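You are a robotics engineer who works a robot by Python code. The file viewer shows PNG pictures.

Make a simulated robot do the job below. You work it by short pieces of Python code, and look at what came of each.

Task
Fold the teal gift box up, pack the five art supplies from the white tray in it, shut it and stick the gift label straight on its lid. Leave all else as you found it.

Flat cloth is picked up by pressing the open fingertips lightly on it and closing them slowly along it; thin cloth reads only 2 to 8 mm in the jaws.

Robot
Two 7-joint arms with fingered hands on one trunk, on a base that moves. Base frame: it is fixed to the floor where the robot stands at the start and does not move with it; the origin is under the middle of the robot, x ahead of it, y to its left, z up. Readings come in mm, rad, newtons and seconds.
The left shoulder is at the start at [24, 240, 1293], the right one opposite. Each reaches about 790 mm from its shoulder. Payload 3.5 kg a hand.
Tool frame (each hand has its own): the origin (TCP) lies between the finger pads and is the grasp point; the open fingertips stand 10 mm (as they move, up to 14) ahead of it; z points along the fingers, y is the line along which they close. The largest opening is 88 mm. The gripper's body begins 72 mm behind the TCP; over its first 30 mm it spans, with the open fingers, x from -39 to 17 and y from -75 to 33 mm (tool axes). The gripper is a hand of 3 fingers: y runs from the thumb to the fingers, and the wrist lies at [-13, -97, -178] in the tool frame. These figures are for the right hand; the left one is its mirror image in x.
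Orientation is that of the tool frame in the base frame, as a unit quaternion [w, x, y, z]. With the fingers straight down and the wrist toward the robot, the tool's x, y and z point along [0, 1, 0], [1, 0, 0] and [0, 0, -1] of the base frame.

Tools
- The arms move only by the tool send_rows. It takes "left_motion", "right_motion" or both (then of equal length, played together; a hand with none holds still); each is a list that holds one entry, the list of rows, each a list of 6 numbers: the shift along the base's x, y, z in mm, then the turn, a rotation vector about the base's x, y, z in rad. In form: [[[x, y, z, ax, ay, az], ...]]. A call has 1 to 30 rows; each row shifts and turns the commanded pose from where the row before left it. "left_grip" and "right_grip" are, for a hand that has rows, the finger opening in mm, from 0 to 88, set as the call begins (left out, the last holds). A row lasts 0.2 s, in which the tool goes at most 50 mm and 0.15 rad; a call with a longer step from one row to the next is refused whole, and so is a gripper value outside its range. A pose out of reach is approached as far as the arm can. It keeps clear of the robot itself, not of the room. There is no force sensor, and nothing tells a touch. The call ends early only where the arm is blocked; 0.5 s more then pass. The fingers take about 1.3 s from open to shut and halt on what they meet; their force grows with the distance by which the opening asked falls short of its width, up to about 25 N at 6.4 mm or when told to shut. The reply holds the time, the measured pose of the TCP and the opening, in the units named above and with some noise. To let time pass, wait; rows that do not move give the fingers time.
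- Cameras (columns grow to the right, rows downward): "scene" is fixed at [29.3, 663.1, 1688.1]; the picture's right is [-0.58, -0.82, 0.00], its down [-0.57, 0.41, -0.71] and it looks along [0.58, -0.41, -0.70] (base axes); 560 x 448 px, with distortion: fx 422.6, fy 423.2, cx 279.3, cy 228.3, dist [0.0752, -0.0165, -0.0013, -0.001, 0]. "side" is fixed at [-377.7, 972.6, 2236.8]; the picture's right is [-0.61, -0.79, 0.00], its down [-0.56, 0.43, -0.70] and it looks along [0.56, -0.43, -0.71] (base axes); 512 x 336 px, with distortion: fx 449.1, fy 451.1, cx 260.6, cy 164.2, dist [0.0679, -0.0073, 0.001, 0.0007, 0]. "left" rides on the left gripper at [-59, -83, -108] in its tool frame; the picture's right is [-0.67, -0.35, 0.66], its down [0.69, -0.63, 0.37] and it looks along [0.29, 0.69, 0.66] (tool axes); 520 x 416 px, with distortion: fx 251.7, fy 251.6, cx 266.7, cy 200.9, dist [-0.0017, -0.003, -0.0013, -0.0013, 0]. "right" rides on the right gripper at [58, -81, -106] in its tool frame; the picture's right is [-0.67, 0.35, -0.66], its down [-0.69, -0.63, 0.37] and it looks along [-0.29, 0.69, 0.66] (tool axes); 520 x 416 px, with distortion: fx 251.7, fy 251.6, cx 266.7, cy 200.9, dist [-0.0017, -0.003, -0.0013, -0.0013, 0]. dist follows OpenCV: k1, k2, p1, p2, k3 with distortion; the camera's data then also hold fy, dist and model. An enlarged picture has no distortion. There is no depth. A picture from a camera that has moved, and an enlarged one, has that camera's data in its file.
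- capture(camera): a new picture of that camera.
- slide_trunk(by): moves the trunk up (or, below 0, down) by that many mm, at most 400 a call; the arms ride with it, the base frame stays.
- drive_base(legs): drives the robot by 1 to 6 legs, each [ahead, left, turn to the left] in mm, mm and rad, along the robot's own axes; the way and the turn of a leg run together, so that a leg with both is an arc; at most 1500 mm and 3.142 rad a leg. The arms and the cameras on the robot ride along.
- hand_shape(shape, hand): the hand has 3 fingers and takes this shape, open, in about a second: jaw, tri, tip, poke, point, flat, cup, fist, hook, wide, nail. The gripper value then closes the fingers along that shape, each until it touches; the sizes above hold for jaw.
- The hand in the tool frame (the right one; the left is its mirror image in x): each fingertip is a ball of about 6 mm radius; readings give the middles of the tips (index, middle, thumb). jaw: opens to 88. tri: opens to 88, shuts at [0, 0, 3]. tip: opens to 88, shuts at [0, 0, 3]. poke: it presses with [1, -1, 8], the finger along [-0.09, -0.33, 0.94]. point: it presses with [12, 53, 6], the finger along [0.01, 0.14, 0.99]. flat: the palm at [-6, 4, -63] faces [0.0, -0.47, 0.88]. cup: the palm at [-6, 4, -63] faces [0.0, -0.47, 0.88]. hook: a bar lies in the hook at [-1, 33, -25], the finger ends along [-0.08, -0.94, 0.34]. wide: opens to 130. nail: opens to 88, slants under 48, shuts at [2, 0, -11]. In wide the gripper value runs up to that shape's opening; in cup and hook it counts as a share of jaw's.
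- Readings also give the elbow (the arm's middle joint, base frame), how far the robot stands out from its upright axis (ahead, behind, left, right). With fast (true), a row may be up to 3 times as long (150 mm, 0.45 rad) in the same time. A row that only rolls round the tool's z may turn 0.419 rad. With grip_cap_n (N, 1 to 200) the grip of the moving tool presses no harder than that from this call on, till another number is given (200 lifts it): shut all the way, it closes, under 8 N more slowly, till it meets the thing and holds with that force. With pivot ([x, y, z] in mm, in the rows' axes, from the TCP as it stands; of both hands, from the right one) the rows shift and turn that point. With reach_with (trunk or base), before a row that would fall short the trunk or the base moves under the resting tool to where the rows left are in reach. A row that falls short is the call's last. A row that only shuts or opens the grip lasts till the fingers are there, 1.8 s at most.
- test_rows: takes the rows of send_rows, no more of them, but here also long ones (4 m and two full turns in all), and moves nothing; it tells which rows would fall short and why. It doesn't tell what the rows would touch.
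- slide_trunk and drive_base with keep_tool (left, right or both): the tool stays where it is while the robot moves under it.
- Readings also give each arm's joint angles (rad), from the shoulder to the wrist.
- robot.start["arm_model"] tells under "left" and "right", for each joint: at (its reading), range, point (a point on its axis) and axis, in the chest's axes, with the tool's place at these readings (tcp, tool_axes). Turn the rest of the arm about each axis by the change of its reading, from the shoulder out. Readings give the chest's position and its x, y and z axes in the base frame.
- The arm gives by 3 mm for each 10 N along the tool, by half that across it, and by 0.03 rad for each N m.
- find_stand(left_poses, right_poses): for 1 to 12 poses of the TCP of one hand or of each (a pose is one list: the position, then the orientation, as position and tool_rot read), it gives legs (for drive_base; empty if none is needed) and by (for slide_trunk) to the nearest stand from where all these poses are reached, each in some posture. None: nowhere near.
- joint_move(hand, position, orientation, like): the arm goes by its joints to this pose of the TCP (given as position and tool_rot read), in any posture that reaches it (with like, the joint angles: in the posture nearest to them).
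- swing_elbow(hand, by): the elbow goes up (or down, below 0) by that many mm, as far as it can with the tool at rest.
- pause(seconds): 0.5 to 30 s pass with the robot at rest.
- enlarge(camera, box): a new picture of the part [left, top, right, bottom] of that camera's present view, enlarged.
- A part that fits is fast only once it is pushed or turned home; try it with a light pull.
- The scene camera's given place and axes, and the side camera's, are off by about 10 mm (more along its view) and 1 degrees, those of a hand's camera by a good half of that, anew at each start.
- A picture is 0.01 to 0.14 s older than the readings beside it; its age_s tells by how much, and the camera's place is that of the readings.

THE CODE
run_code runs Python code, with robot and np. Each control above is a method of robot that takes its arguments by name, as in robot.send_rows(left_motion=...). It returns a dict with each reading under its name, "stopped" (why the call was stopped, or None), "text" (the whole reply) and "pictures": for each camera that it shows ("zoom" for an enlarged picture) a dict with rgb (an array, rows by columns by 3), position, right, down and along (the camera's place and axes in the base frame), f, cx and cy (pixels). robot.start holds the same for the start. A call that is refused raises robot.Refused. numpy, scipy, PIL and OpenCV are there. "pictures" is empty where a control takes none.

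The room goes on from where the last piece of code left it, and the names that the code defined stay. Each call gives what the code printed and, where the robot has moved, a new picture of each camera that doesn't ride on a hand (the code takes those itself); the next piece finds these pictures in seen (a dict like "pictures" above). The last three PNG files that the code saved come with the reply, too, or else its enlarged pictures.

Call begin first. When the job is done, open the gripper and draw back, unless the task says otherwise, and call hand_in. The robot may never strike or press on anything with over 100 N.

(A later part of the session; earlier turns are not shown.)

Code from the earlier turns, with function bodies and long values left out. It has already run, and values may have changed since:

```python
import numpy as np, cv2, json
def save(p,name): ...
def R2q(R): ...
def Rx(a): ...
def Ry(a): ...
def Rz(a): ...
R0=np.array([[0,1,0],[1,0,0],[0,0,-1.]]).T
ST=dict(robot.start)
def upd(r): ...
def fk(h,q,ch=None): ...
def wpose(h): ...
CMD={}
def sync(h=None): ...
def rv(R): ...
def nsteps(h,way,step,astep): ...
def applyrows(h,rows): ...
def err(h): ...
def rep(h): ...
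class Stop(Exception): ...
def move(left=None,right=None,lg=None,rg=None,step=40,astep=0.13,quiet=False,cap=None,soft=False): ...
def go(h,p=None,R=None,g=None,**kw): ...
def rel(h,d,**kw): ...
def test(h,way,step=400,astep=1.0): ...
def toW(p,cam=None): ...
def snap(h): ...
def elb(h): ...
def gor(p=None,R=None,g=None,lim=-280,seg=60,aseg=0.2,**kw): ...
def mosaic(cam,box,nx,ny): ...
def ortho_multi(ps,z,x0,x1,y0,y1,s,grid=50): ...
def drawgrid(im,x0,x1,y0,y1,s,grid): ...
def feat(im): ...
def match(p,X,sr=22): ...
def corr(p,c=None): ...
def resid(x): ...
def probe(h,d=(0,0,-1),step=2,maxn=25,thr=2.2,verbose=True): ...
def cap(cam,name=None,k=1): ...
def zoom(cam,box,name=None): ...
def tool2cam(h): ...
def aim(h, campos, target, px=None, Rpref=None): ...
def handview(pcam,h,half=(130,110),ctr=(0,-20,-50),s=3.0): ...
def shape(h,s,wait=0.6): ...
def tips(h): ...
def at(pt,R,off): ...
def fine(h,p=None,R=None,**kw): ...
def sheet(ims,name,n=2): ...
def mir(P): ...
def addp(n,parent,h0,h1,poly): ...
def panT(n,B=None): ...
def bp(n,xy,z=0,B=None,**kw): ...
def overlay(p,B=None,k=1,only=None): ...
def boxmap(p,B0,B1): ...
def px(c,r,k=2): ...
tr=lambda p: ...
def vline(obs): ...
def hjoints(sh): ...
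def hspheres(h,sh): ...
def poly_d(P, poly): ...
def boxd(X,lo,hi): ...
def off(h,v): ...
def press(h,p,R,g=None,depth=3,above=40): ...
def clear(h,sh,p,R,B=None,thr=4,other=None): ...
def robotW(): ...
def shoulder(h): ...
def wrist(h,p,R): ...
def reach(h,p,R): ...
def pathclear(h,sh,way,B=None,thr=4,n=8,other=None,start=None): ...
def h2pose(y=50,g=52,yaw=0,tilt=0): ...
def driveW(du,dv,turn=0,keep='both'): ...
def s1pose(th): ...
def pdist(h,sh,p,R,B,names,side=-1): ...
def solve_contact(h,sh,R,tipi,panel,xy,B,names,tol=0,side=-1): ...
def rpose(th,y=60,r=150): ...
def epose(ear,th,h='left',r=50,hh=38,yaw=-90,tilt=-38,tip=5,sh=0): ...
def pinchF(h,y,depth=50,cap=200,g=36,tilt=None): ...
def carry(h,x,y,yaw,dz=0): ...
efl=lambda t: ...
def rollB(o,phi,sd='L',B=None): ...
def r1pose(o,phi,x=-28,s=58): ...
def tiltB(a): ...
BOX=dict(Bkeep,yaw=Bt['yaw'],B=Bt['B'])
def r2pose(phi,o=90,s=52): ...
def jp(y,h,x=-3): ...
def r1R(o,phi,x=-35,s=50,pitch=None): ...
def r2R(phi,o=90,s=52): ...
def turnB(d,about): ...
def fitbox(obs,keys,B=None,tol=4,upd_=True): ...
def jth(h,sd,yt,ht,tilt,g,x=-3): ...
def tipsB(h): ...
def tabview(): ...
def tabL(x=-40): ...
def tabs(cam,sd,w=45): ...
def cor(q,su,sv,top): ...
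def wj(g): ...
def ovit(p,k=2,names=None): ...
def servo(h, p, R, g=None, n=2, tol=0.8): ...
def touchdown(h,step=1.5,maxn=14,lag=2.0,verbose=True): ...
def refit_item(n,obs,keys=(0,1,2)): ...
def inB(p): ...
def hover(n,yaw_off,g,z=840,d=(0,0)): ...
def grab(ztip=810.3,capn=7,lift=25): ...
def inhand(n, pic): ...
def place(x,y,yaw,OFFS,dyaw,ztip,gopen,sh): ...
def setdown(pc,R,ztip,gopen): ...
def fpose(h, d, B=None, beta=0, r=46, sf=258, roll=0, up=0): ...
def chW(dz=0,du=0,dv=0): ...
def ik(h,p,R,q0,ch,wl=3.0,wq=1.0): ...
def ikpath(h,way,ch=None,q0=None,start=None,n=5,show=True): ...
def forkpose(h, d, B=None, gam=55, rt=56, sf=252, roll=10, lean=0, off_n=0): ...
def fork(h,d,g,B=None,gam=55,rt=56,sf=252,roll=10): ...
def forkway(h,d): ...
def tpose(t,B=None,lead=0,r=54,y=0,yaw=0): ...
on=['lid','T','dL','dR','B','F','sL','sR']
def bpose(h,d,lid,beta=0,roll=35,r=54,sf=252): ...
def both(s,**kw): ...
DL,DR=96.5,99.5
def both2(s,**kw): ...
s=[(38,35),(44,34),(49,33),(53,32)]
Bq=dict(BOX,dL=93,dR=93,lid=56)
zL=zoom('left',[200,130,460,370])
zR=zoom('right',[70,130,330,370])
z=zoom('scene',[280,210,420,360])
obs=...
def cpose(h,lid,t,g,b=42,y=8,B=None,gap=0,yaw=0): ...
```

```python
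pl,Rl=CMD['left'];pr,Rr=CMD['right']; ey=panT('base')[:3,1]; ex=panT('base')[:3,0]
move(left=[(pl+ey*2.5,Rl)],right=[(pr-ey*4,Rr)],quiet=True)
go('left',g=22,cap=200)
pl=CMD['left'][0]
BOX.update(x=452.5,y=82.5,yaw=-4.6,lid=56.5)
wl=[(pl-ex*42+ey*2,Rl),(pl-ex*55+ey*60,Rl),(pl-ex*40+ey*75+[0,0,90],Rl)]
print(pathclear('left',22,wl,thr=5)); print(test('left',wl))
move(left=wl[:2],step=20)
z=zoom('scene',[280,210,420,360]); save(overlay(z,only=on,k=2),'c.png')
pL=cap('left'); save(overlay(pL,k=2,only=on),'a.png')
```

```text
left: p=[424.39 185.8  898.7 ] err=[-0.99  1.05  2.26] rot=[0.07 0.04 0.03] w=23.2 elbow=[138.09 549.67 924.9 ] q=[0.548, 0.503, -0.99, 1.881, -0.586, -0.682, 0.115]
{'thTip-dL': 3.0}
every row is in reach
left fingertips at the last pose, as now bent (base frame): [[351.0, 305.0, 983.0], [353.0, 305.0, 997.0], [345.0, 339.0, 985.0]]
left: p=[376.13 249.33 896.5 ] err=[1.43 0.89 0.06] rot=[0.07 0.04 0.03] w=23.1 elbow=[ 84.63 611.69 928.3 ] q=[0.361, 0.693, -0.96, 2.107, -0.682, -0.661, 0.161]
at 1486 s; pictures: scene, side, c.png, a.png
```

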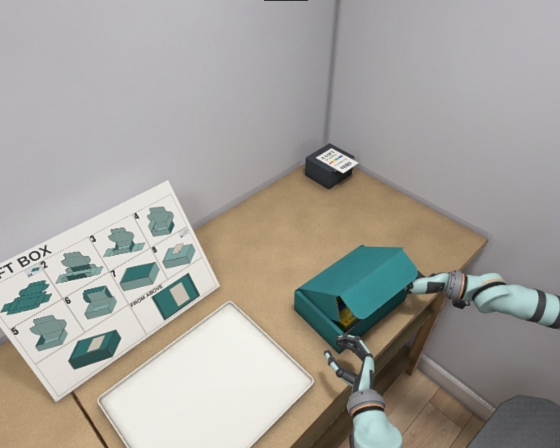

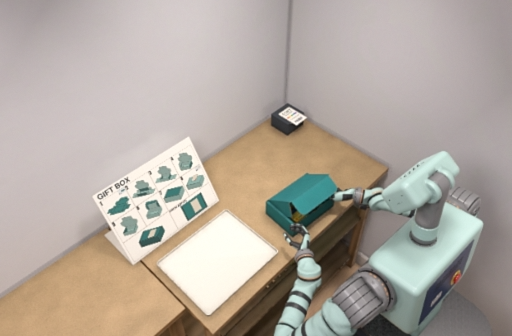

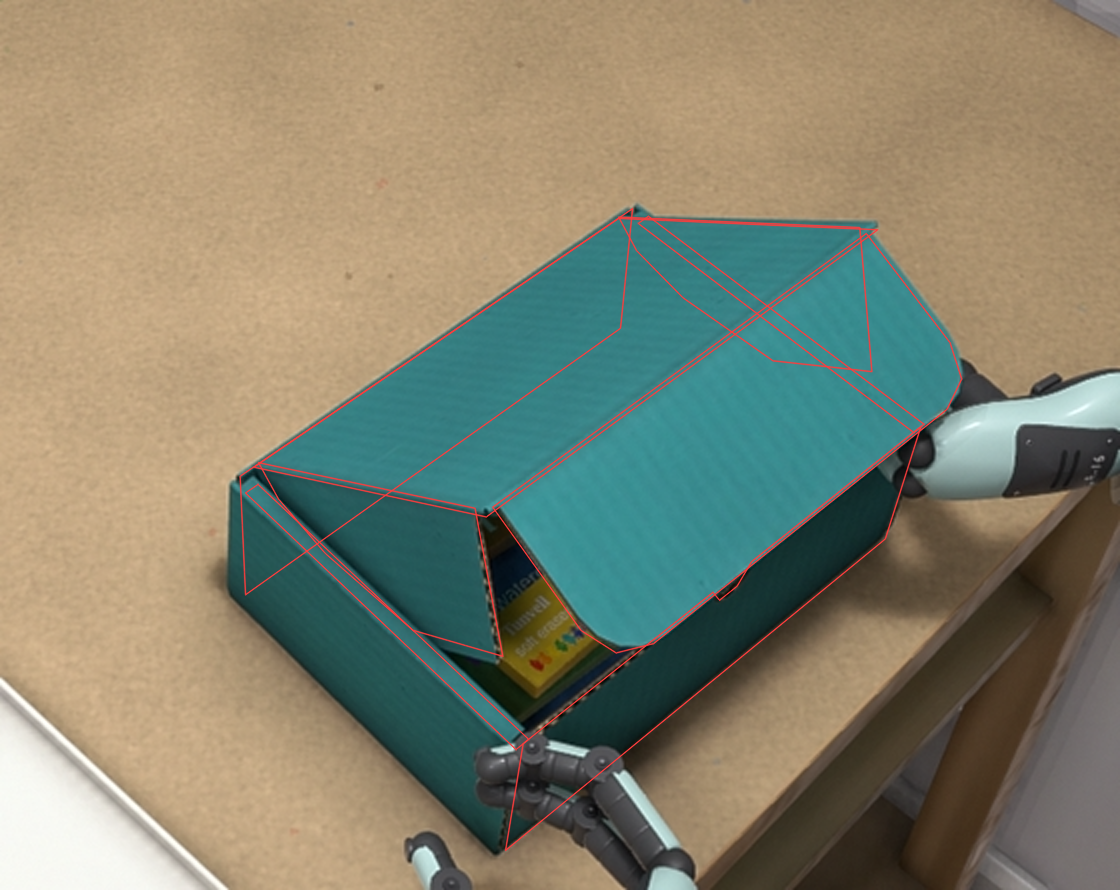

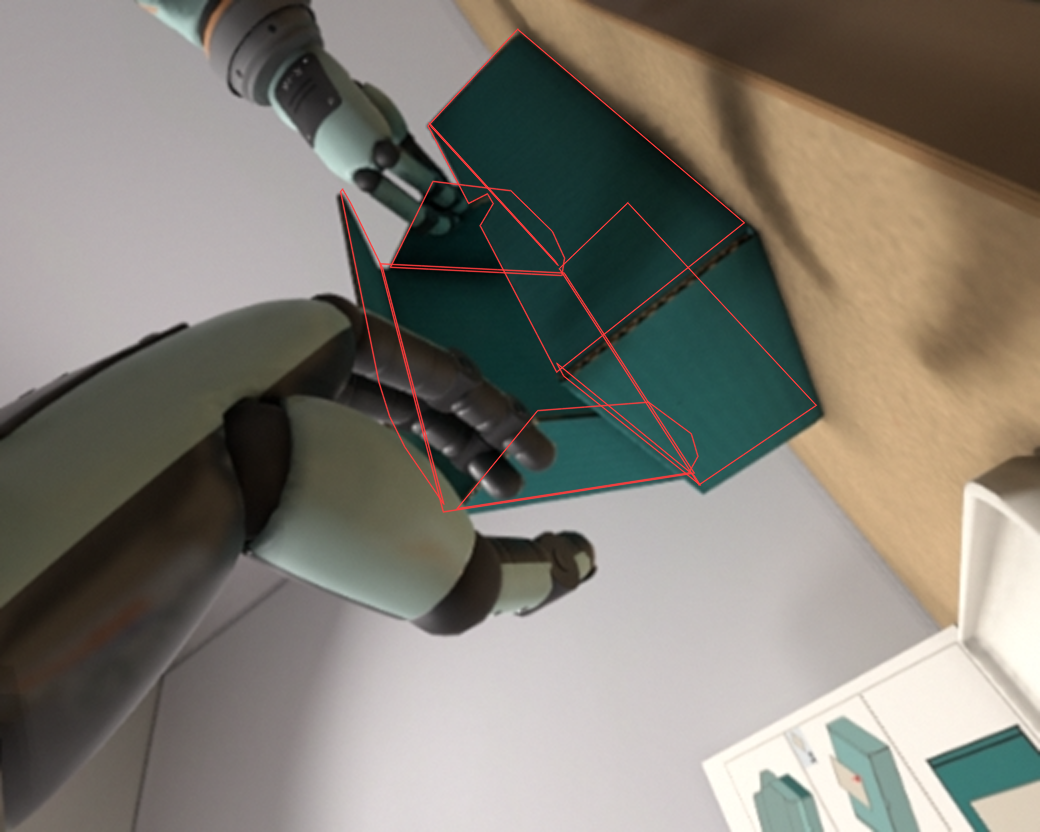

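```python
GC=70
pc,Rc,_,a=cpose('left',56.5,64.5,GC)
wl=[(CMD['left'][0]+[25,15,120],Rl),(np.array([420,190,1030.]),Rz(-45)@Ry(-20)@R0),(pc+[0,0,45],Rc)]
print(pathclear('left',GC,wl,thr=10,other=(8,)+CMD['right'])); ikpath('left',wl,start=CMD['left']); print(test('left',wl))
move(left=wl[:1],lg=30); move(left=wl[1:],lg=GC)
upd(robot.pause(seconds=0.5))
pL=cap('left'); save(overlay(pL,k=2,only=on),'a.png')
z=zoom('scene',[280,210,420,360]); save(overlay(z,only=on,k=2),'c.png')
```

```text
{}
   left [ 400.  263. 1016.] e0.0 [ 0.57  0.82 -0.82  2.35 -0.06 -0.89 -0.06] elb [144. 632. 980.] reach 281
   left [ 420.  190. 1030.] e0.0 [ 0.82  0.3  -0.38  2.04  1.1  -1.74  0.76] elb [213. 481. 964.] reach 357
   left [417.  93. 998.] e0.0 [ 1.29  0.05 -0.71  1.44  1.32 -2.37  1.96] elb [ 265.  360. 1062.] reach 478
every row is in reach
left fingertips at the last pose, as now bent (base frame): [[416.0, 154.0, 994.0], [415.0, 168.0, 994.0], [381.0, 156.0, 999.0]]
left: p=[ 400.14  263.45 1018.4 ] err=[0.44 0.01 1.96] rot=[0.07 0.04 0.03] w=30.9 elbow=[155.97 635.73 998.4 ] q=[0.63, 0.869, -0.876, 2.356, -0.087, -0.92, 0.033]
left: p=[418.08  92.23 997.  ] err=[ 1.02 -1.14 -1.12] rot=[-0.18 -0.2   0.24] w=68.2 elbow=[ 272.8   372.31 1080.  ] q=[1.344, 0.119, -0.801, 1.461, 1.384, -2.3, 2.002]
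at 1493 s; pictures: scene, side, a.png, c.png
```

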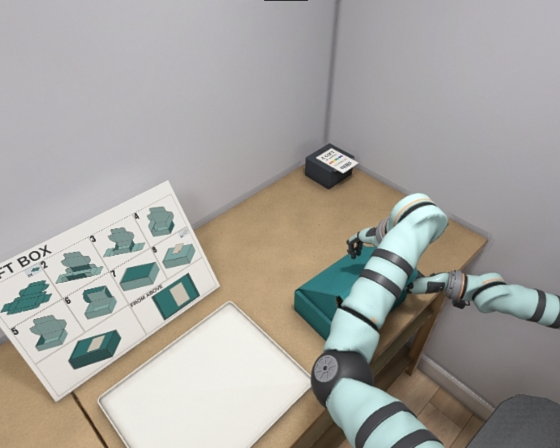

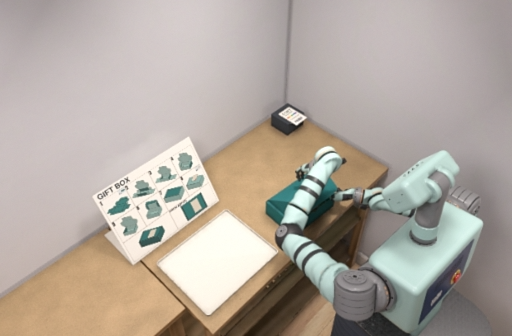

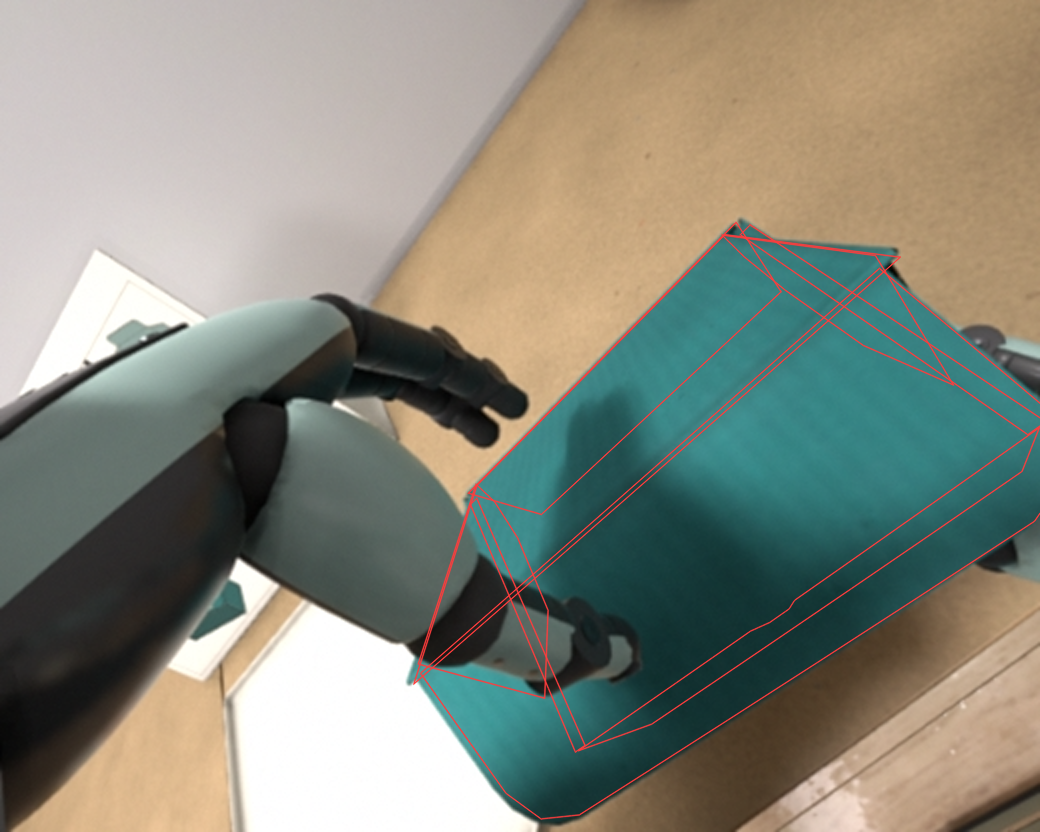

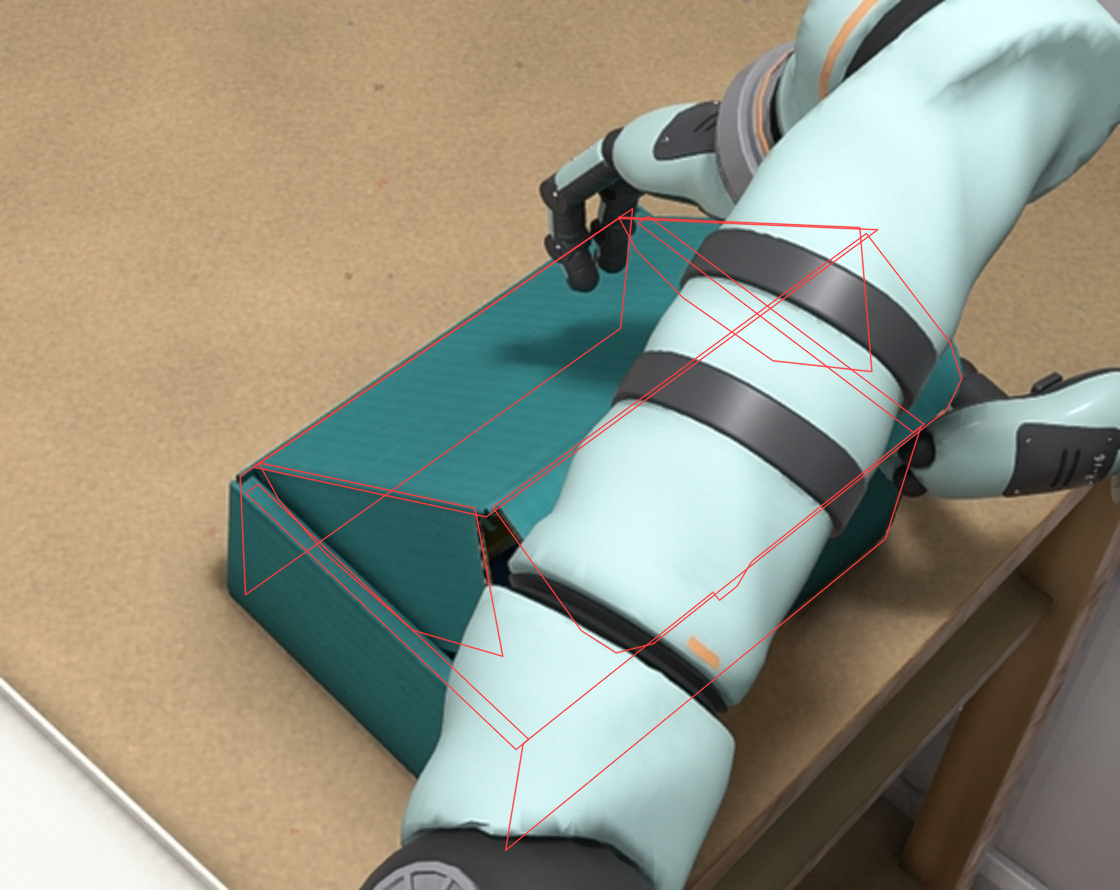

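```python
go('left',pc+[0,0,8],Rc,step=15)
go('right',g=22,cap=200)
pr,Rr=CMD['right']
wr=[(pr-ex*42-ey*2,Rr),(pr-ex*55-ey*55,Rr)]
print(pathclear('right',22,wr,thr=4,other=(GC,)+CMD['left'])); print(test('right',wr))
gor(*wr[0],step=20); gor(*wr[1],step=25)
upd(robot.pause(seconds=1))
pR=cap('right'); save(overlay(pR,k=2,only=on),'b.png')
z=zoom('scene',[280,210,420,360]); save(overlay(z,only=on,k=2),'c.png')
```

```text
left: p=[417.13  91.37 960.3 ] err=[ 0.07 -2.01 -0.82] rot=[-0.09 -0.12  0.23] w=68.2 elbow=[ 276.72  381.1  1068.3 ] q=[1.312, 0.141, -0.895, 1.456, 1.311, -2.162, 1.969]
right: p=[412.6  -17.16 897.2 ] err=[ 0.95 -1.94  0.44] rot=[-0.38 -0.14  0.16] w=23.4 elbow=[ -40.3  -204.61  918.7 ] q=[0.063, 0.653, -0.353, 1.993, 0.564, -0.113, -1.33]
{'thTip-dR': 4.0}
every row is in reach
right fingertips at the last pose, as now bent (base frame): [[362.0, 6.0, 894.0], [364.0, 4.0, 909.0], [361.0, -29.0, 895.0]]
right: p=[370.3  -16.33 895.6 ] err=[ 0.69 -2.05 -1.16] rot=[-0.36 -0.06  0.17] w=23.5 elbow=[ -81.71 -203.93  922.2 ] q=[-0.075, 0.658, -0.33, 2.107, 0.522, -0.103, -1.34]
right: p=[353.72 -65.44 896.5 ] err=[ 0.77  0.81 -0.26] rot=[-0.38 -0.14  0.16] w=23.5 elbow=[ -98.33 -244.93  964.3 ] q=[-0.15, 0.848, -0.293, 2.098, 0.536, 0.075, -1.304]
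at 1499 s; pictures: scene, side, b.png, c.png
```

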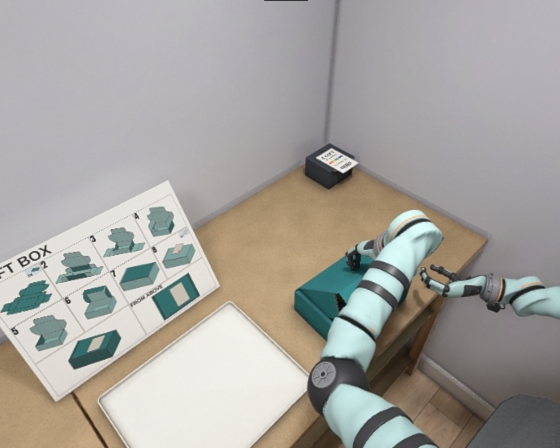

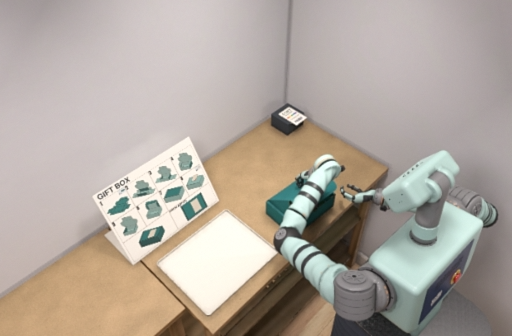

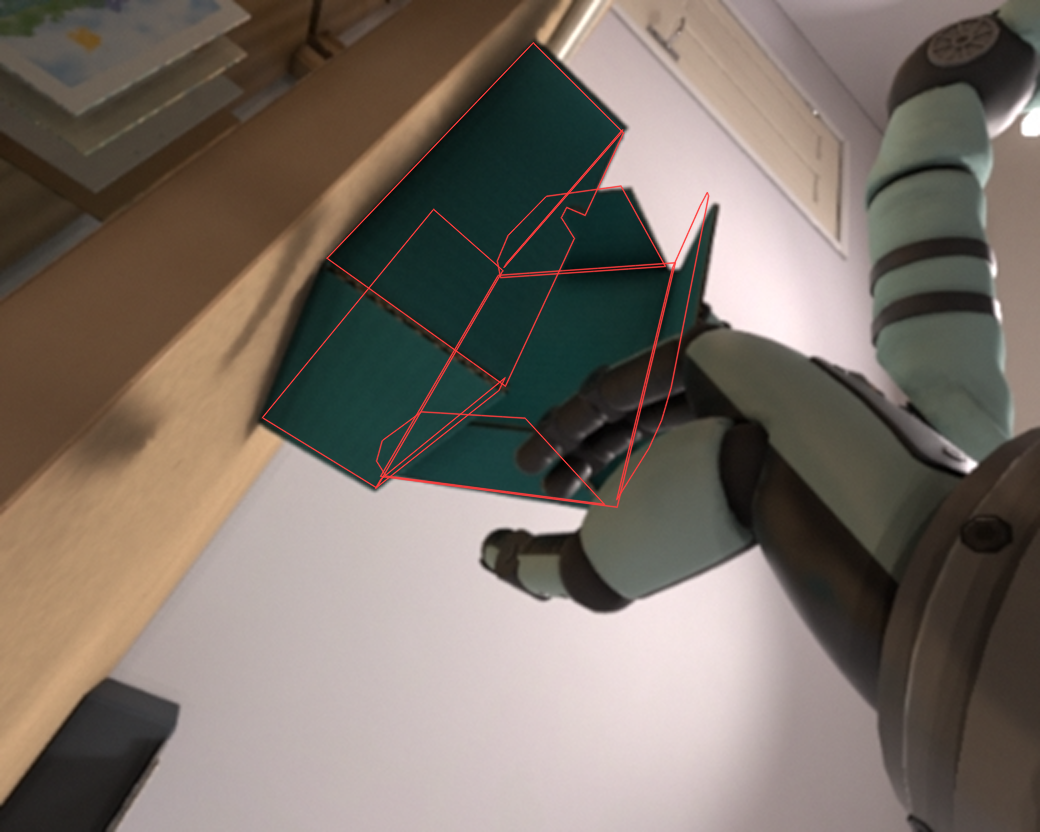

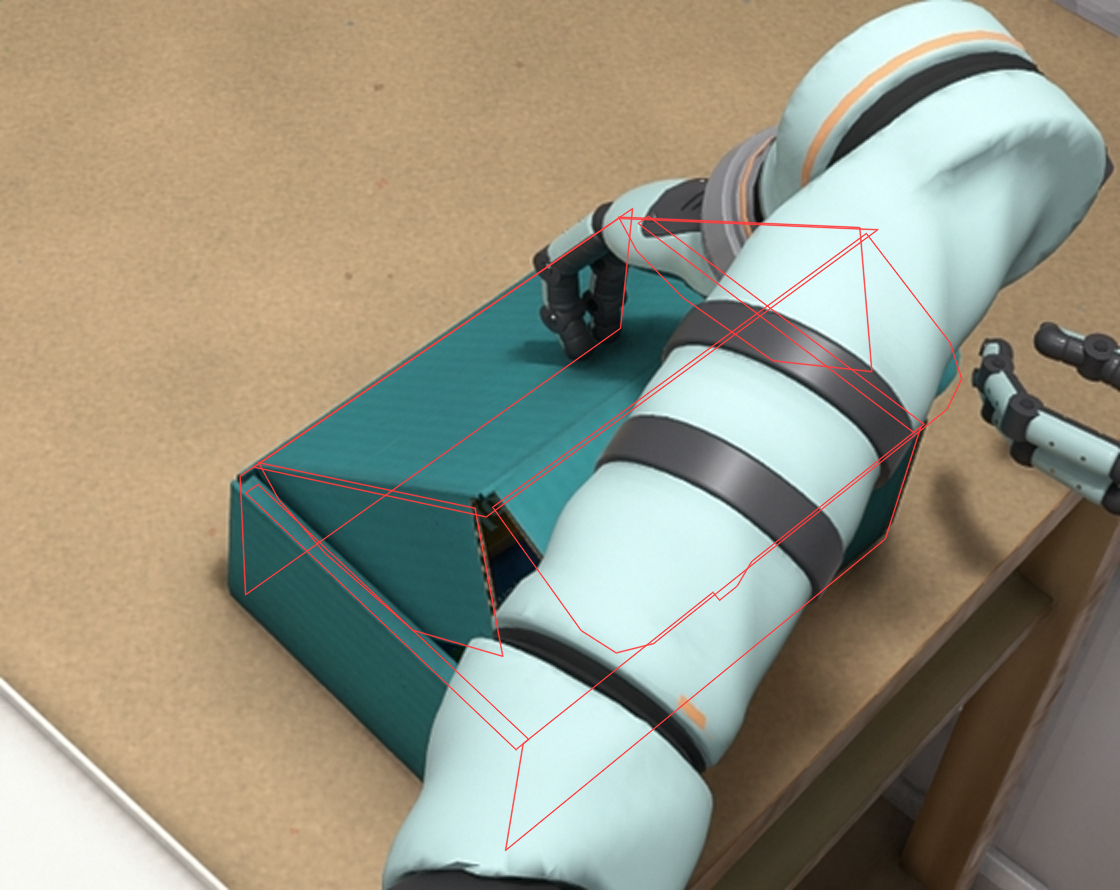

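```python
BOX.update(lid=54)
GB=70
Rb=Rz(BOX['yaw'])@Ry(12)@Rz(87)@Rx(0)@R0
pb=bp('B',(76.75+62,0),-3-9)-Rb[:,2]*3
nB=panT('B')[:3,2]
for k in range(5):
    d=min(v[0] for v in pdist('right',GB,pb,Rb,BOX,['B']).values()); pb=pb+nB*(d-1)
print(pb,Rb.round(2),clear('right',GB,pb,Rb,thr=12,other=(GC,)+CMD['left']))
pr,Rr=CMD['right']
wr=[(np.array([400,-110,950.]),Rz(-4)@Ry(-55)@Rz(75)@R0),(np.array([470,-120,990.]),Rz(60)@Ry(-10)@R0)]
wr2=[(np.array([570,-90,930.]),Rz(-4)@Ry(5)@Rz(80)@R0),(pb+[28,0,25],Rb),(pb+[10,0,0],Rb),(pb,Rb)]
print(pathclear('right',30,wr,thr=10,other=(GC,)+CMD['left']),pathclear('right',GB,wr2,thr=8,other=(GC,)+CMD['left'],start=wr[-1]))
o=ikpath('right',wr,start=CMD['right'],n=8); ikpath('right',wr2,chW(0,125),q0=o[-1][0],start=wr[-1])
ikpath('left',[cpose('left',l,t,GC)[:2] for l,t in((56,64.5),(56,104),(72,104))],chW(0,125),start=CMD['left'])
print(test('right',wr))
```

```text
[545.38  75.03 865.44] [[-0.97  0.13 -0.21]
 [ 0.13  0.99  0.02]
 [ 0.21 -0.01 -0.98]] {'ix2-B': 1.9, 'th1-B': 3.9, 'thTip-B': 1.8, 'ixTip-B': 1.0, 'ix2-lid': 2.8, 'th1-lid': 4.0, 'thTip-lid': 3.7, 'ixTip-lid': 3.3}
{} {'ixTip-B': 1.0, 'ix2-B': 1.9, 'thTip-B': 1.8, 'ix2-lid': 2.8, 'th1-B': 3.9, 'th1-lid': 4.0, 'thTip-lid': 3.7, 'ixTip-lid': 3.3}
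   right [ 400. -110.  950.] e0.0 [ 0.28  1.46 -0.52  2.07  1.26 -0.09 -0.91] elb [  -1. -327. 1123.] reach 350
   right [ 470. -120.  990.] e0.0 [ 1.    1.2  -0.72  1.36  2.39 -1.29 -0.57] elb [ 134. -280. 1131.] reach 494
   right [570. -90. 930.] e0.0 [ 1.04  1.03 -0.78  1.26  2.37 -1.61 -0.57] elb [ 293. -248. 1105.] reach 509
   right [573.  75. 890.] e0.0 [ 1.17  0.67 -0.92  1.15  2.27 -1.56 -0.44] elb [ 354. -155. 1076.] reach 525
   right [555.  75. 865.] e0.0 [ 1.1   0.69 -0.93  1.22  2.22 -1.5  -0.44] elb [ 342. -165. 1061.] reach 514
   right [545.  75. 865.] e0.0 [ 1.08  0.72 -0.93  1.29  2.2  -1.48 -0.42] elb [ 336. -173. 1059.] reach 504
   left [418.  93. 954.] e0.0 [ 1.57  0.27 -1.31  1.86  1.67 -2.13  2.56] elb [ 421.  389. 1145.] reach 397
   left [434.  92. 936.] e0.0 [ 1.52  0.25 -1.36  1.86  1.5  -2.14  2.57] elb [ 418.  388. 1127.] reach 398
   left [422.  93. 905.] e0.0 [ 1.06  0.1  -1.28  1.92  0.99 -2.54  2.53] elb [356. 388. 991.] reach 385
every row is in reach
right fingertips at the last pose, as now bent (base frame): [[485.0, -28.0, 991.0], [498.0, -33.0, 991.0], [477.0, -62.0, 986.0]]
at 1499 s; pictures: scene, side
```

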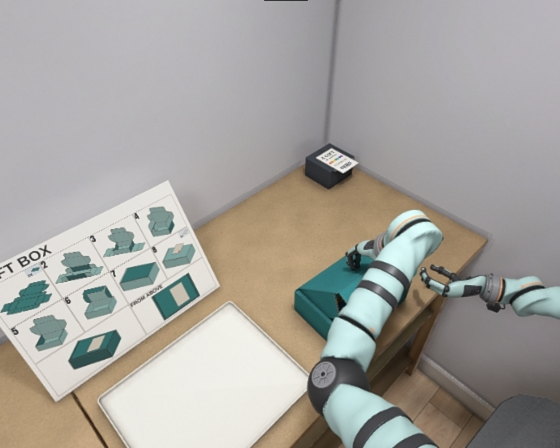

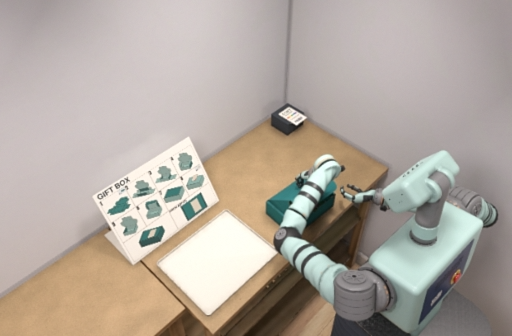

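```python
ch=chW(); q0=np.array(ST['right_joint angles'])
qt,e,el=ik('right',np.array([470,-110,980.]),Rz(60)@Ry(-15)@R0,np.array([0.7,0.7,-0.25,1.5,1.9,-1.7,-0.5]),ch); print(qt.round(2),e,el)
wr=[]
for t in np.linspace(0,1,9)[1:]:
    q=q0+(qt-q0)*t; p,R,pts,_=fk('right',q,ch); wr.append((p,R)); print(p.round(0),R[:,2].round(2),pts[3].round(0),clear('right',30,p,R,thr=15,other=(GC,)+CMD['left']))
```

```text
[ 0.76  0.84 -0.09  1.36  2.09 -1.68 -0.37] 0.002005416524455411 [ 140.17 -235.94 1031.46]
[389. -93. 875.] [ 0.93 -0.21 -0.3 ] [ -66. -250.  959.] {}
[ 418. -114.  860.] [ 0.84 -0.24 -0.49] [ -34. -251.  959.] {}
[ 440. -127.  856.] [ 0.73 -0.23 -0.65] [  -2. -251.  963.] {}
[ 456. -133.  861.] [ 0.6  -0.17 -0.78] [  29. -250.  970.] {}
[ 466. -133.  877.] [ 0.47 -0.09 -0.88] [  60. -248.  981.] {}
[ 472. -127.  903.] [ 0.35  0.02 -0.94] [  89. -245.  995.] {}
[ 473. -118.  938.] [ 0.23  0.13 -0.96] [ 115. -241. 1012.] {}
[ 470. -110.  980.] [ 0.13  0.22 -0.97] [ 140. -236. 1031.] {}
at 1499 s; pictures: none, as the robot has not moved
```

```python
for p,R in wr:
    p=p.copy(); p[2]=max(p[2]+15,900) if p[2]<970 else p[2]
    go('right',p,R,quiet=True); print(elb('right').round(0),ST['right_joint angles'][5])
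    if elb('right')[1]<-295: raise Stop('elbow')
cl=CMD['left']
driveW(120,0); rep('left'); rep('right'); print(wpose('left')[0]-cl[0])
pL=cap('left'); save(overlay(pL,k=2,only=on),'a.png')
pR=cap('right'); save(overlay(pR,k=2,only=on),'b.png')
```

```text
[ -66. -253.  964.] -0.234
[ -36. -256.  970.] -0.49
[   1. -271.  990.] -0.646
[  35. -276. 1013.] -0.768
[  63. -279. 1027.] -0.881
[  83. -278. 1043.] -1.026
[ 105. -271. 1064.] -1.204
[ 126. -265. 1075.] -1.382
robot (np.float64(40.2), np.float64(217.9), np.float64(-3.0)) [481.0, 255.0, 302.0, 598.0]
left: p=[418.45  93.29 960.5 ] err=[0. 0. 0.] rot=[0. 0. 0.] w=68.5 elbow=[ 398.25  383.83 1075.7 ] q=[1.347, 0.173, -1.089, 1.848, 1.698, -2.52, 2.616]
right: p=[ 471.37 -108.88  978.7 ] err=[0. 0. 0.] rot=[0. 0. 0.] w=23.5 elbow=[ 138.47 -317.27 1097.  ] q=[0.337, 1.319, -0.148, 1.89, 2.283, -1.171, -0.485]
[ 1.39 -0.09 -0.62]
at 1509 s; pictures: scene, side, a.png, b.png
```

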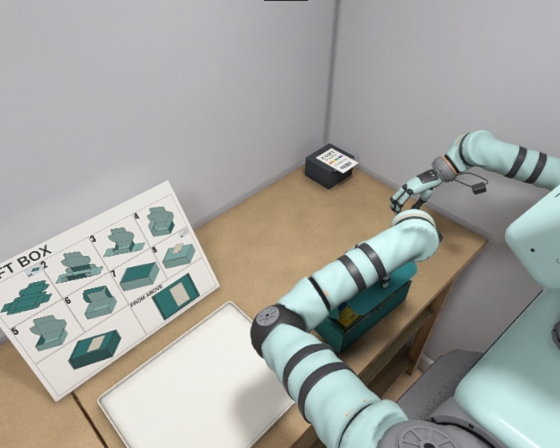

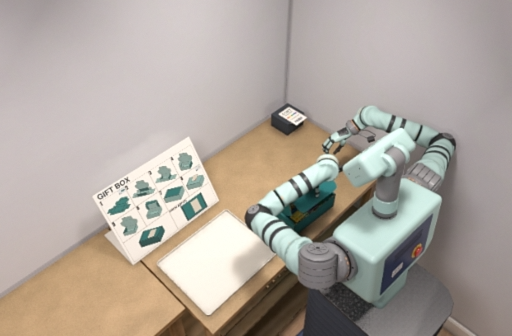

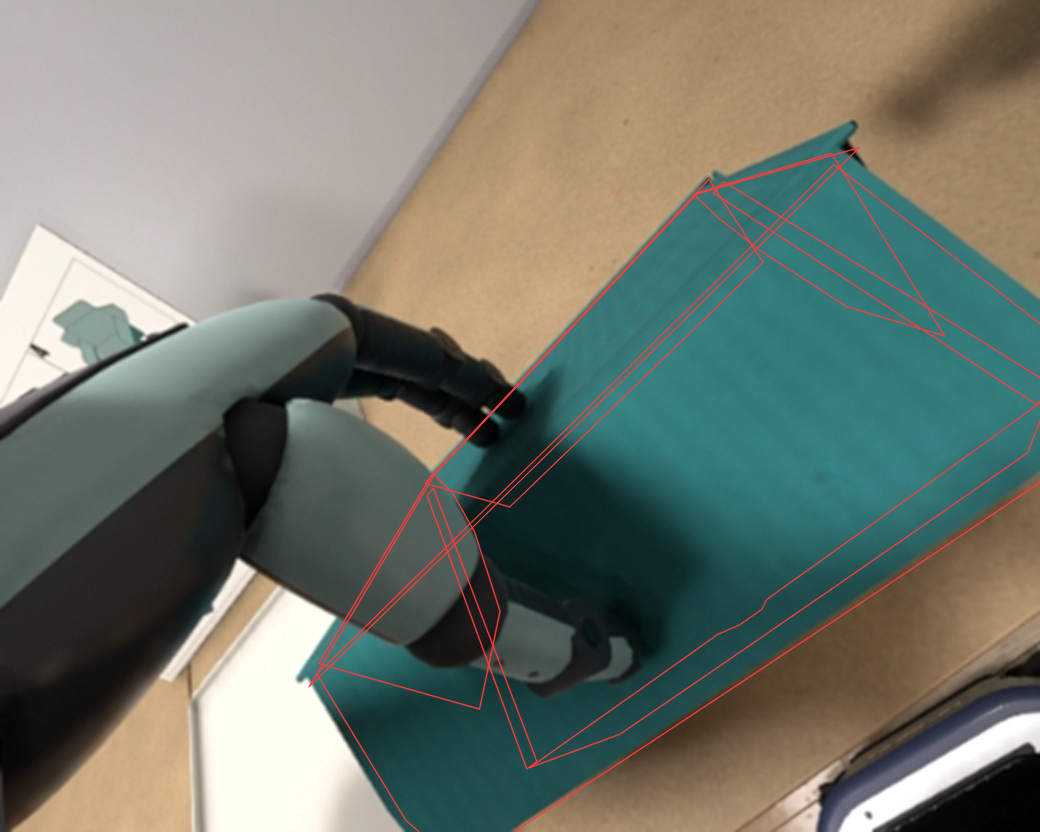

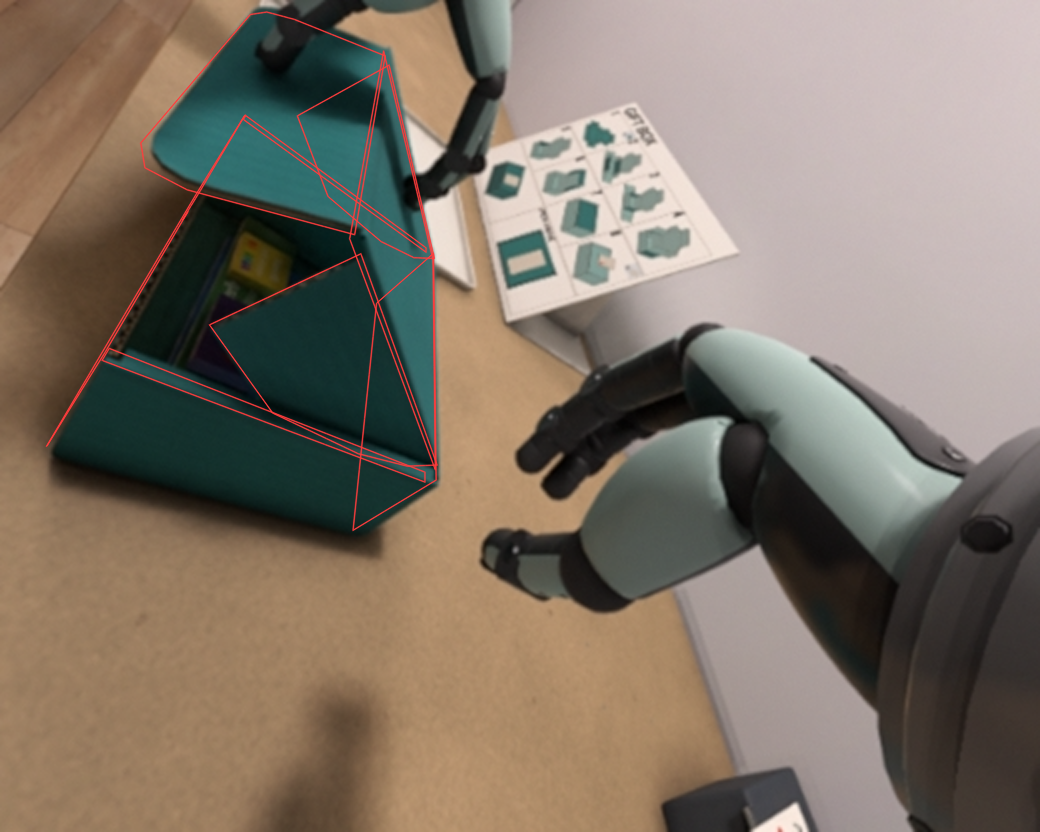

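```python
upd(robot.swing_elbow(hand='right',by=-80)); sync('right'); rep('right')
zR=zoom('right',[0,0,270,290]); save(overlay(zR,k=2,only=on),'b.png'); save(cv2.resize(zR['rgb'],None,fx=2,fy=2,interpolation=cv2.INTER_CUBIC),'c.png')
```

```text
right: p=[ 471.55 -109.01  978.6 ] err=[0. 0. 0.] rot=[0. 0. 0.] w=23.9 elbow=[ 149.49 -282.26 1016.2 ] q=[0.326, 1.005, 0.108, 1.89, 2.166, -1.571, -0.248]
at 1510 s; pictures: scene, side, b.png, c.png
```

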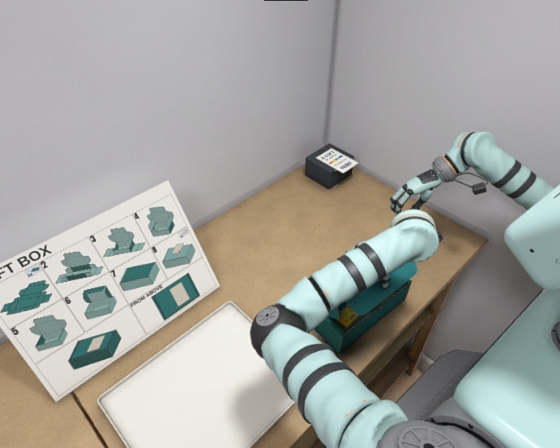

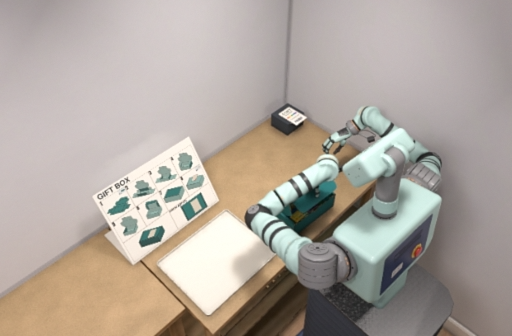

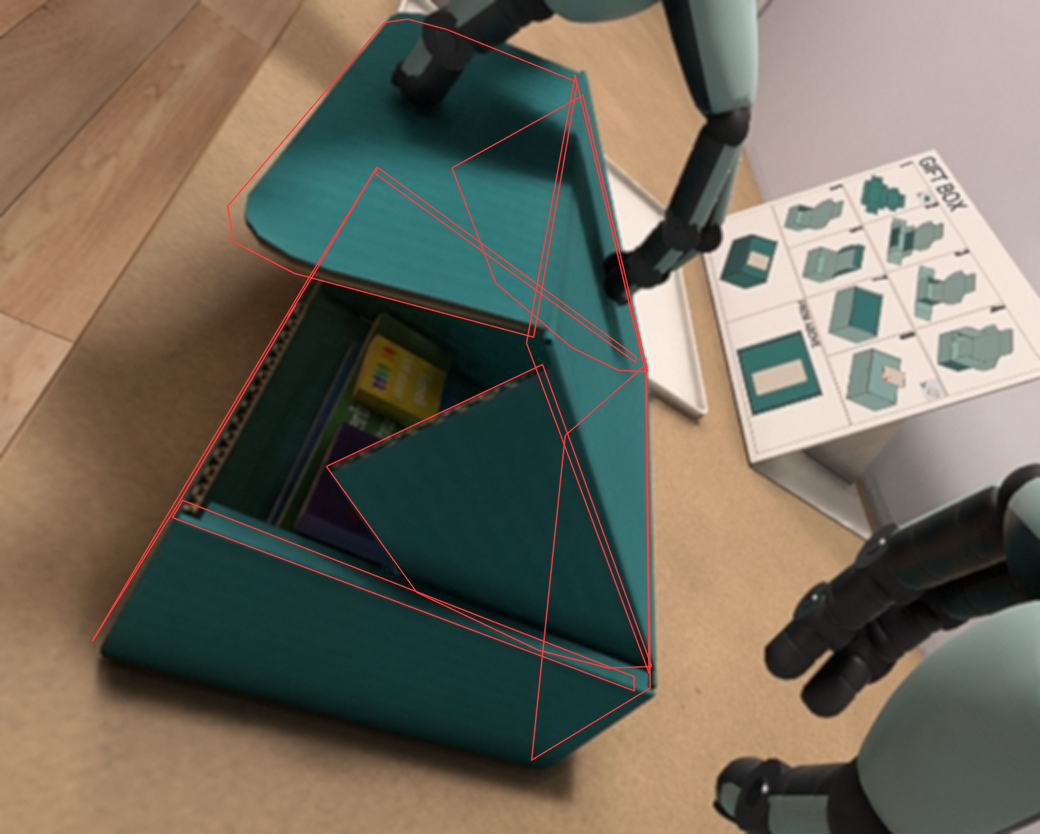

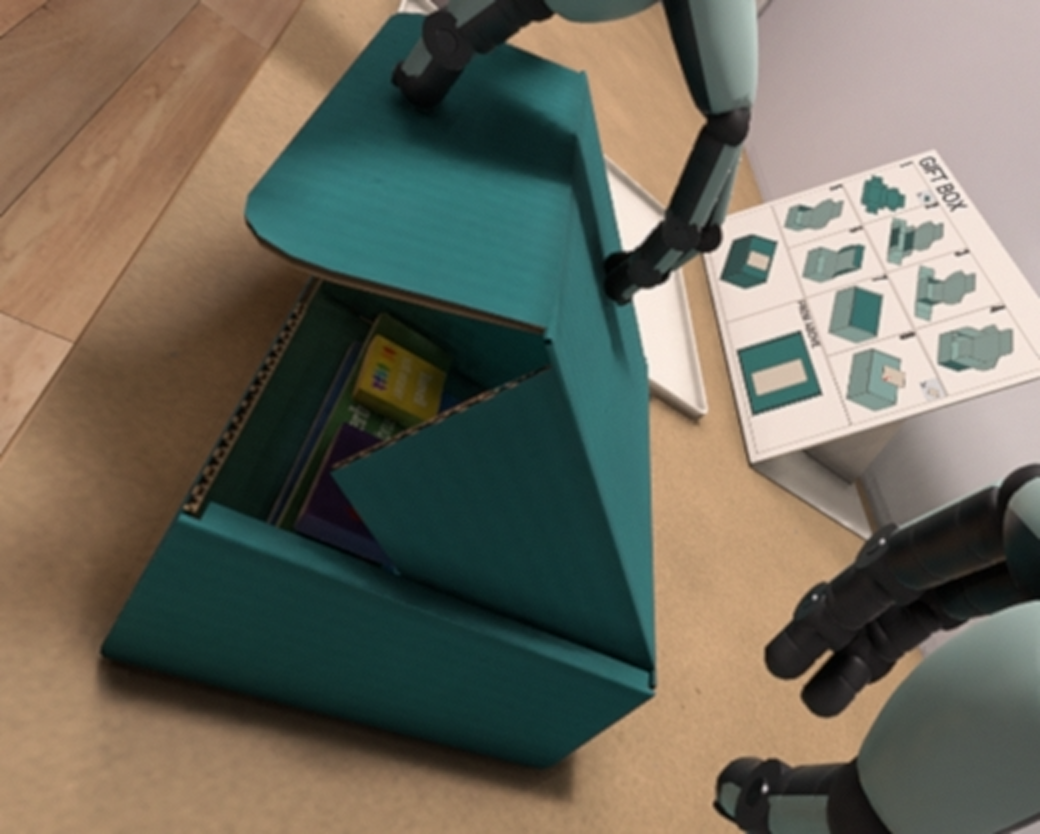

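```python
obs=[(zR,'base',(-78,-117,-3),px(102,654)),(zR,'base',(78,-117,-3),px(545,768)),(zR,'oR',(-78,-192,-3),px(180,517)),(zR,'oR',(78,-192,-3),px(654,693)),
 (zR,'lid',(301.2,-104.7,-3),px(552,342)),(zR,'lid',(301.2,104.7,-3),px(584,72)),(zR,'T',(370.3,-80,-3),px(246,200)),(pL,'lid',(301.2,-104.7,-3),px(856,123)),(pL,'lid',(301.2,104.7,-3),px(299,680))]
fitbox(obs,['x','y','yaw','lid','T'],tol=7)
def blockpose(B=None,gap=1):
    B=B or BOX
    Rb=Rz(B['yaw'])@Ry(12)@Rz(87)@R0
    pb=bp('B',(76.75+60,3),-3-9,B=B)-Rb[:,2]*3; nB=panT('B',B)[:3,2]
    for k in range(5):
        d=min(v[0] for v in pdist('right',GB,pb,Rb,B,['B']).values()); pb=pb+nB*(d-gap)
    return pb,Rb
pb,Rb=blockpose()
wr2=[(np.array([575,-90,930.]),Rz(-4)@Ry(5)@Rz(80)@R0),(pb+[28,0,25],Rb),(pb+[12,0,0],Rb)]
print(pathclear('right',GB,wr2,thr=8,other=(GC,)+CMD['left']))
for w in wr2: gor(*w,g=GB,lim=-295)
pR=cap('right'); save(overlay(pR,k=2,only=on),'b.png')
```

```text
{'x': 455.1, 'y': 82.4, 'yaw': -3.7, 'lid': 54.2, 'T': 62.9} resid [ -6.6   2.8  -1.    1.8  -3.1   0.8   1.    0.4  -0.    5.3  -0.8   2.   -3.1   0.2 -10.2   3.    1.8  -0.9]
Traceback (most recent call last):
  File "code226", line 4, in <module>
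    fitbox(obs,['x','y','yaw','lid','T'],tol=7)
    ~~~~~~^^^^^^^^^^^^^^^^^^^^^^^^^^^^^^^^^^^^^
  File "code131", line 7, in fitbox
    if abs(s.fun).max()>tol: raise Stop('bad fit')
                             ^^^^^^^^^^^^^^^^^^^^^
Stop: bad fit
at 1510 s; pictures: none, as the robot has not moved
```

```python
fitbox(obs[:7],['x','y','yaw','lid','T'],tol=9)
pL=cap('left'); save(overlay(pL,k=2,only=on),'a.png')
z=zoom('scene',[280,210,420,360]); save(overlay(z,only=on,k=2),'c.png')
print(tipsB('left'),[ (np.linalg.inv(panT('lid'))@np.r_[t,1])[:3].round(1) for t in tips('left')[:2]],(np.linalg.inv(panT('T'))@np.r_[tips('left')[2],1])[:3].round(1))
```

```text
{'x': 455.9, 'y': 84.9, 'yaw': -3.6, 'lid': 54.3, 'T': 63.1} resid [-3.1 -0.2 -0.  -0.8  0.6 -2.   1.6 -2.2  0.9  3.4 -0.5  1.7 -0.1  0. ]
[[  2.9   1.7 150.2]
 [  3.8  15.1 149.9]
 [-79.6   6.7 160.6]] [array([261.9,   1.7,  -9.6]), array([261. ,  15.1, -10. ])] [347.9   6.7 -12.2]
at 1510 s; pictures: a.png, c.png
```

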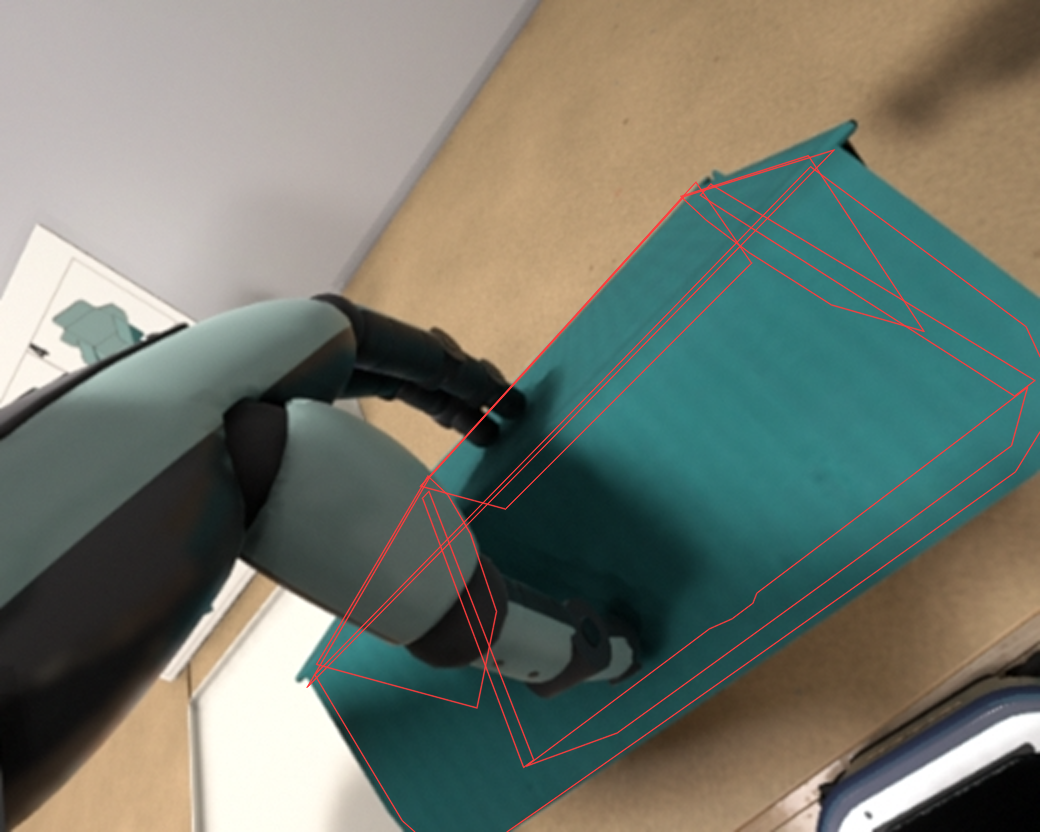

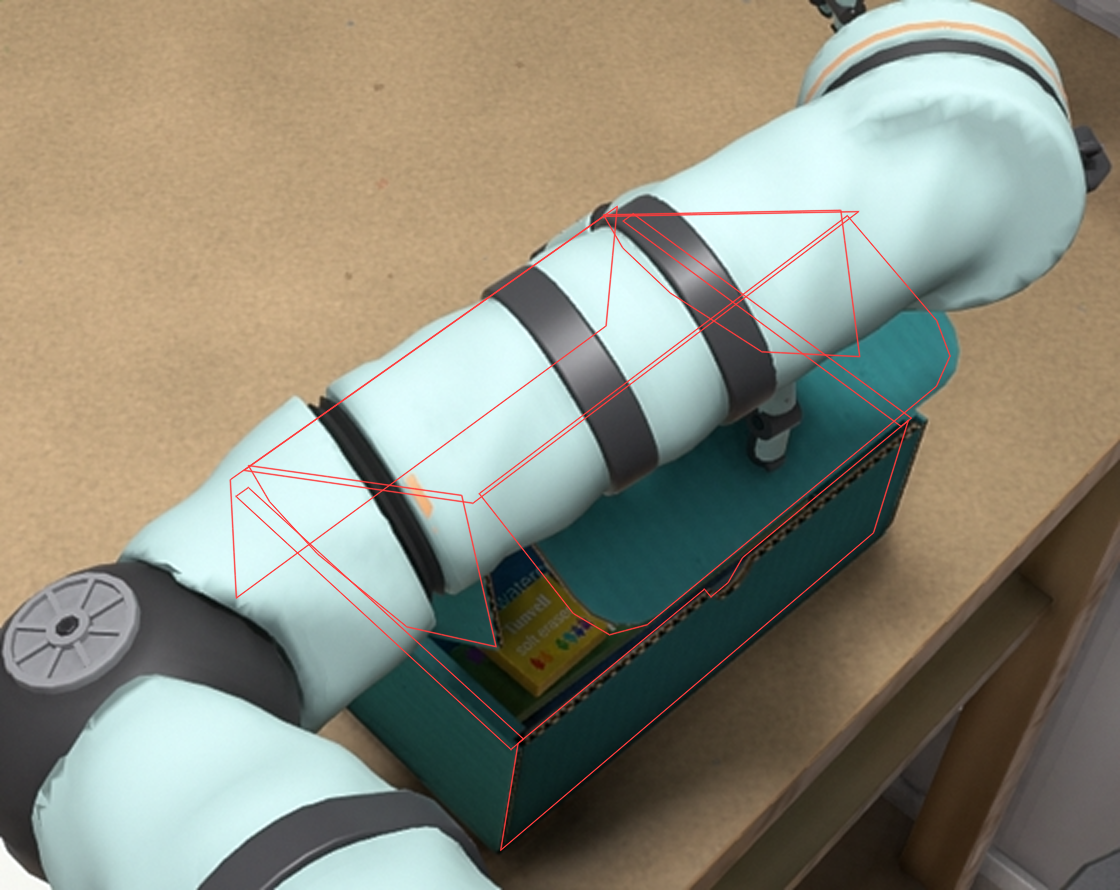

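```python
BOX.update(x=454.7,y=82,yaw=-3.9,lid=53.8,T=63.5)
def blockpose(B=None,gap=1):
    B=B or BOX
    Rb=Rz(B['yaw'])@Ry(12)@Rz(87)@R0
    pb=bp('B',(76.75+60,3),-3-9,B=B)-Rb[:,2]*3; nB=panT('B',B)[:3,2]
    for k in range(5):
        d=min(v[0] for v in pdist('right',GB,pb,Rb,B,['B']).values()); pb=pb+nB*(d-gap)
    return pb,Rb
pb,Rb=blockpose()
wr2=[(np.array([575,-90,930.]),Rz(-4)@Ry(5)@Rz(80)@R0),(pb+[28,0,25],Rb),(pb+[10,0,0],Rb)]
print(pathclear('right',GB,wr2,thr=8,other=(GC,)+CMD['left']))
for w in wr2: gor(*w,g=GB,lim=-295)
fine('right',pb+[3,0,0],Rb)
pR=cap('right'); save(overlay(pR,k=2,only=on),'b.png')
print(tipsB('right'))
```

```text
{}
right: p=[574.08 -91.33 932.  ] err=[-0.92 -1.33  2.  ] rot=[-0.    0.2  -0.16] w=68.8 elbow=[ 295.79 -217.04 1057.5 ] q=[0.932, 0.838, -0.387, 1.21, 2.206, -1.932, -0.396]
right: p=[574.7   78.16 890.3 ] err=[-1.02 -0.51  1.85] rot=[-0.18 -0.12  0.22] w=68.8 elbow=[ 339.08 -125.29 1034.8 ] q=[1.045, 0.504, -0.545, 1.115, 2.072, -1.864, -0.3]
right: p=[555.22  78.51 866.5 ] err=[-2.51 -0.15  3.05] rot=[-0.08 -0.13  0.1 ] w=68.8 elbow=[ 325.31 -132.32 1012.5 ] q=[0.962, 0.517, -0.548, 1.208, 2.028, -1.819, -0.304]
right: p=[549.6   78.19 865.1 ] err=[-1.13 -0.48  1.65] rot=[-0.1  -0.25  0.1 ] w=68.8 elbow=[ 320.41 -136.4  1013.5 ] q=[0.946, 0.527, -0.55, 1.244, 2.026, -1.815, -0.288]
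[[ 91.1  43.4  58.8]
 [105.2  42.7  55.2]
 [ 92.5 -38.5  59.3]]
at 1518 s; pictures: scene, side, b.png
```

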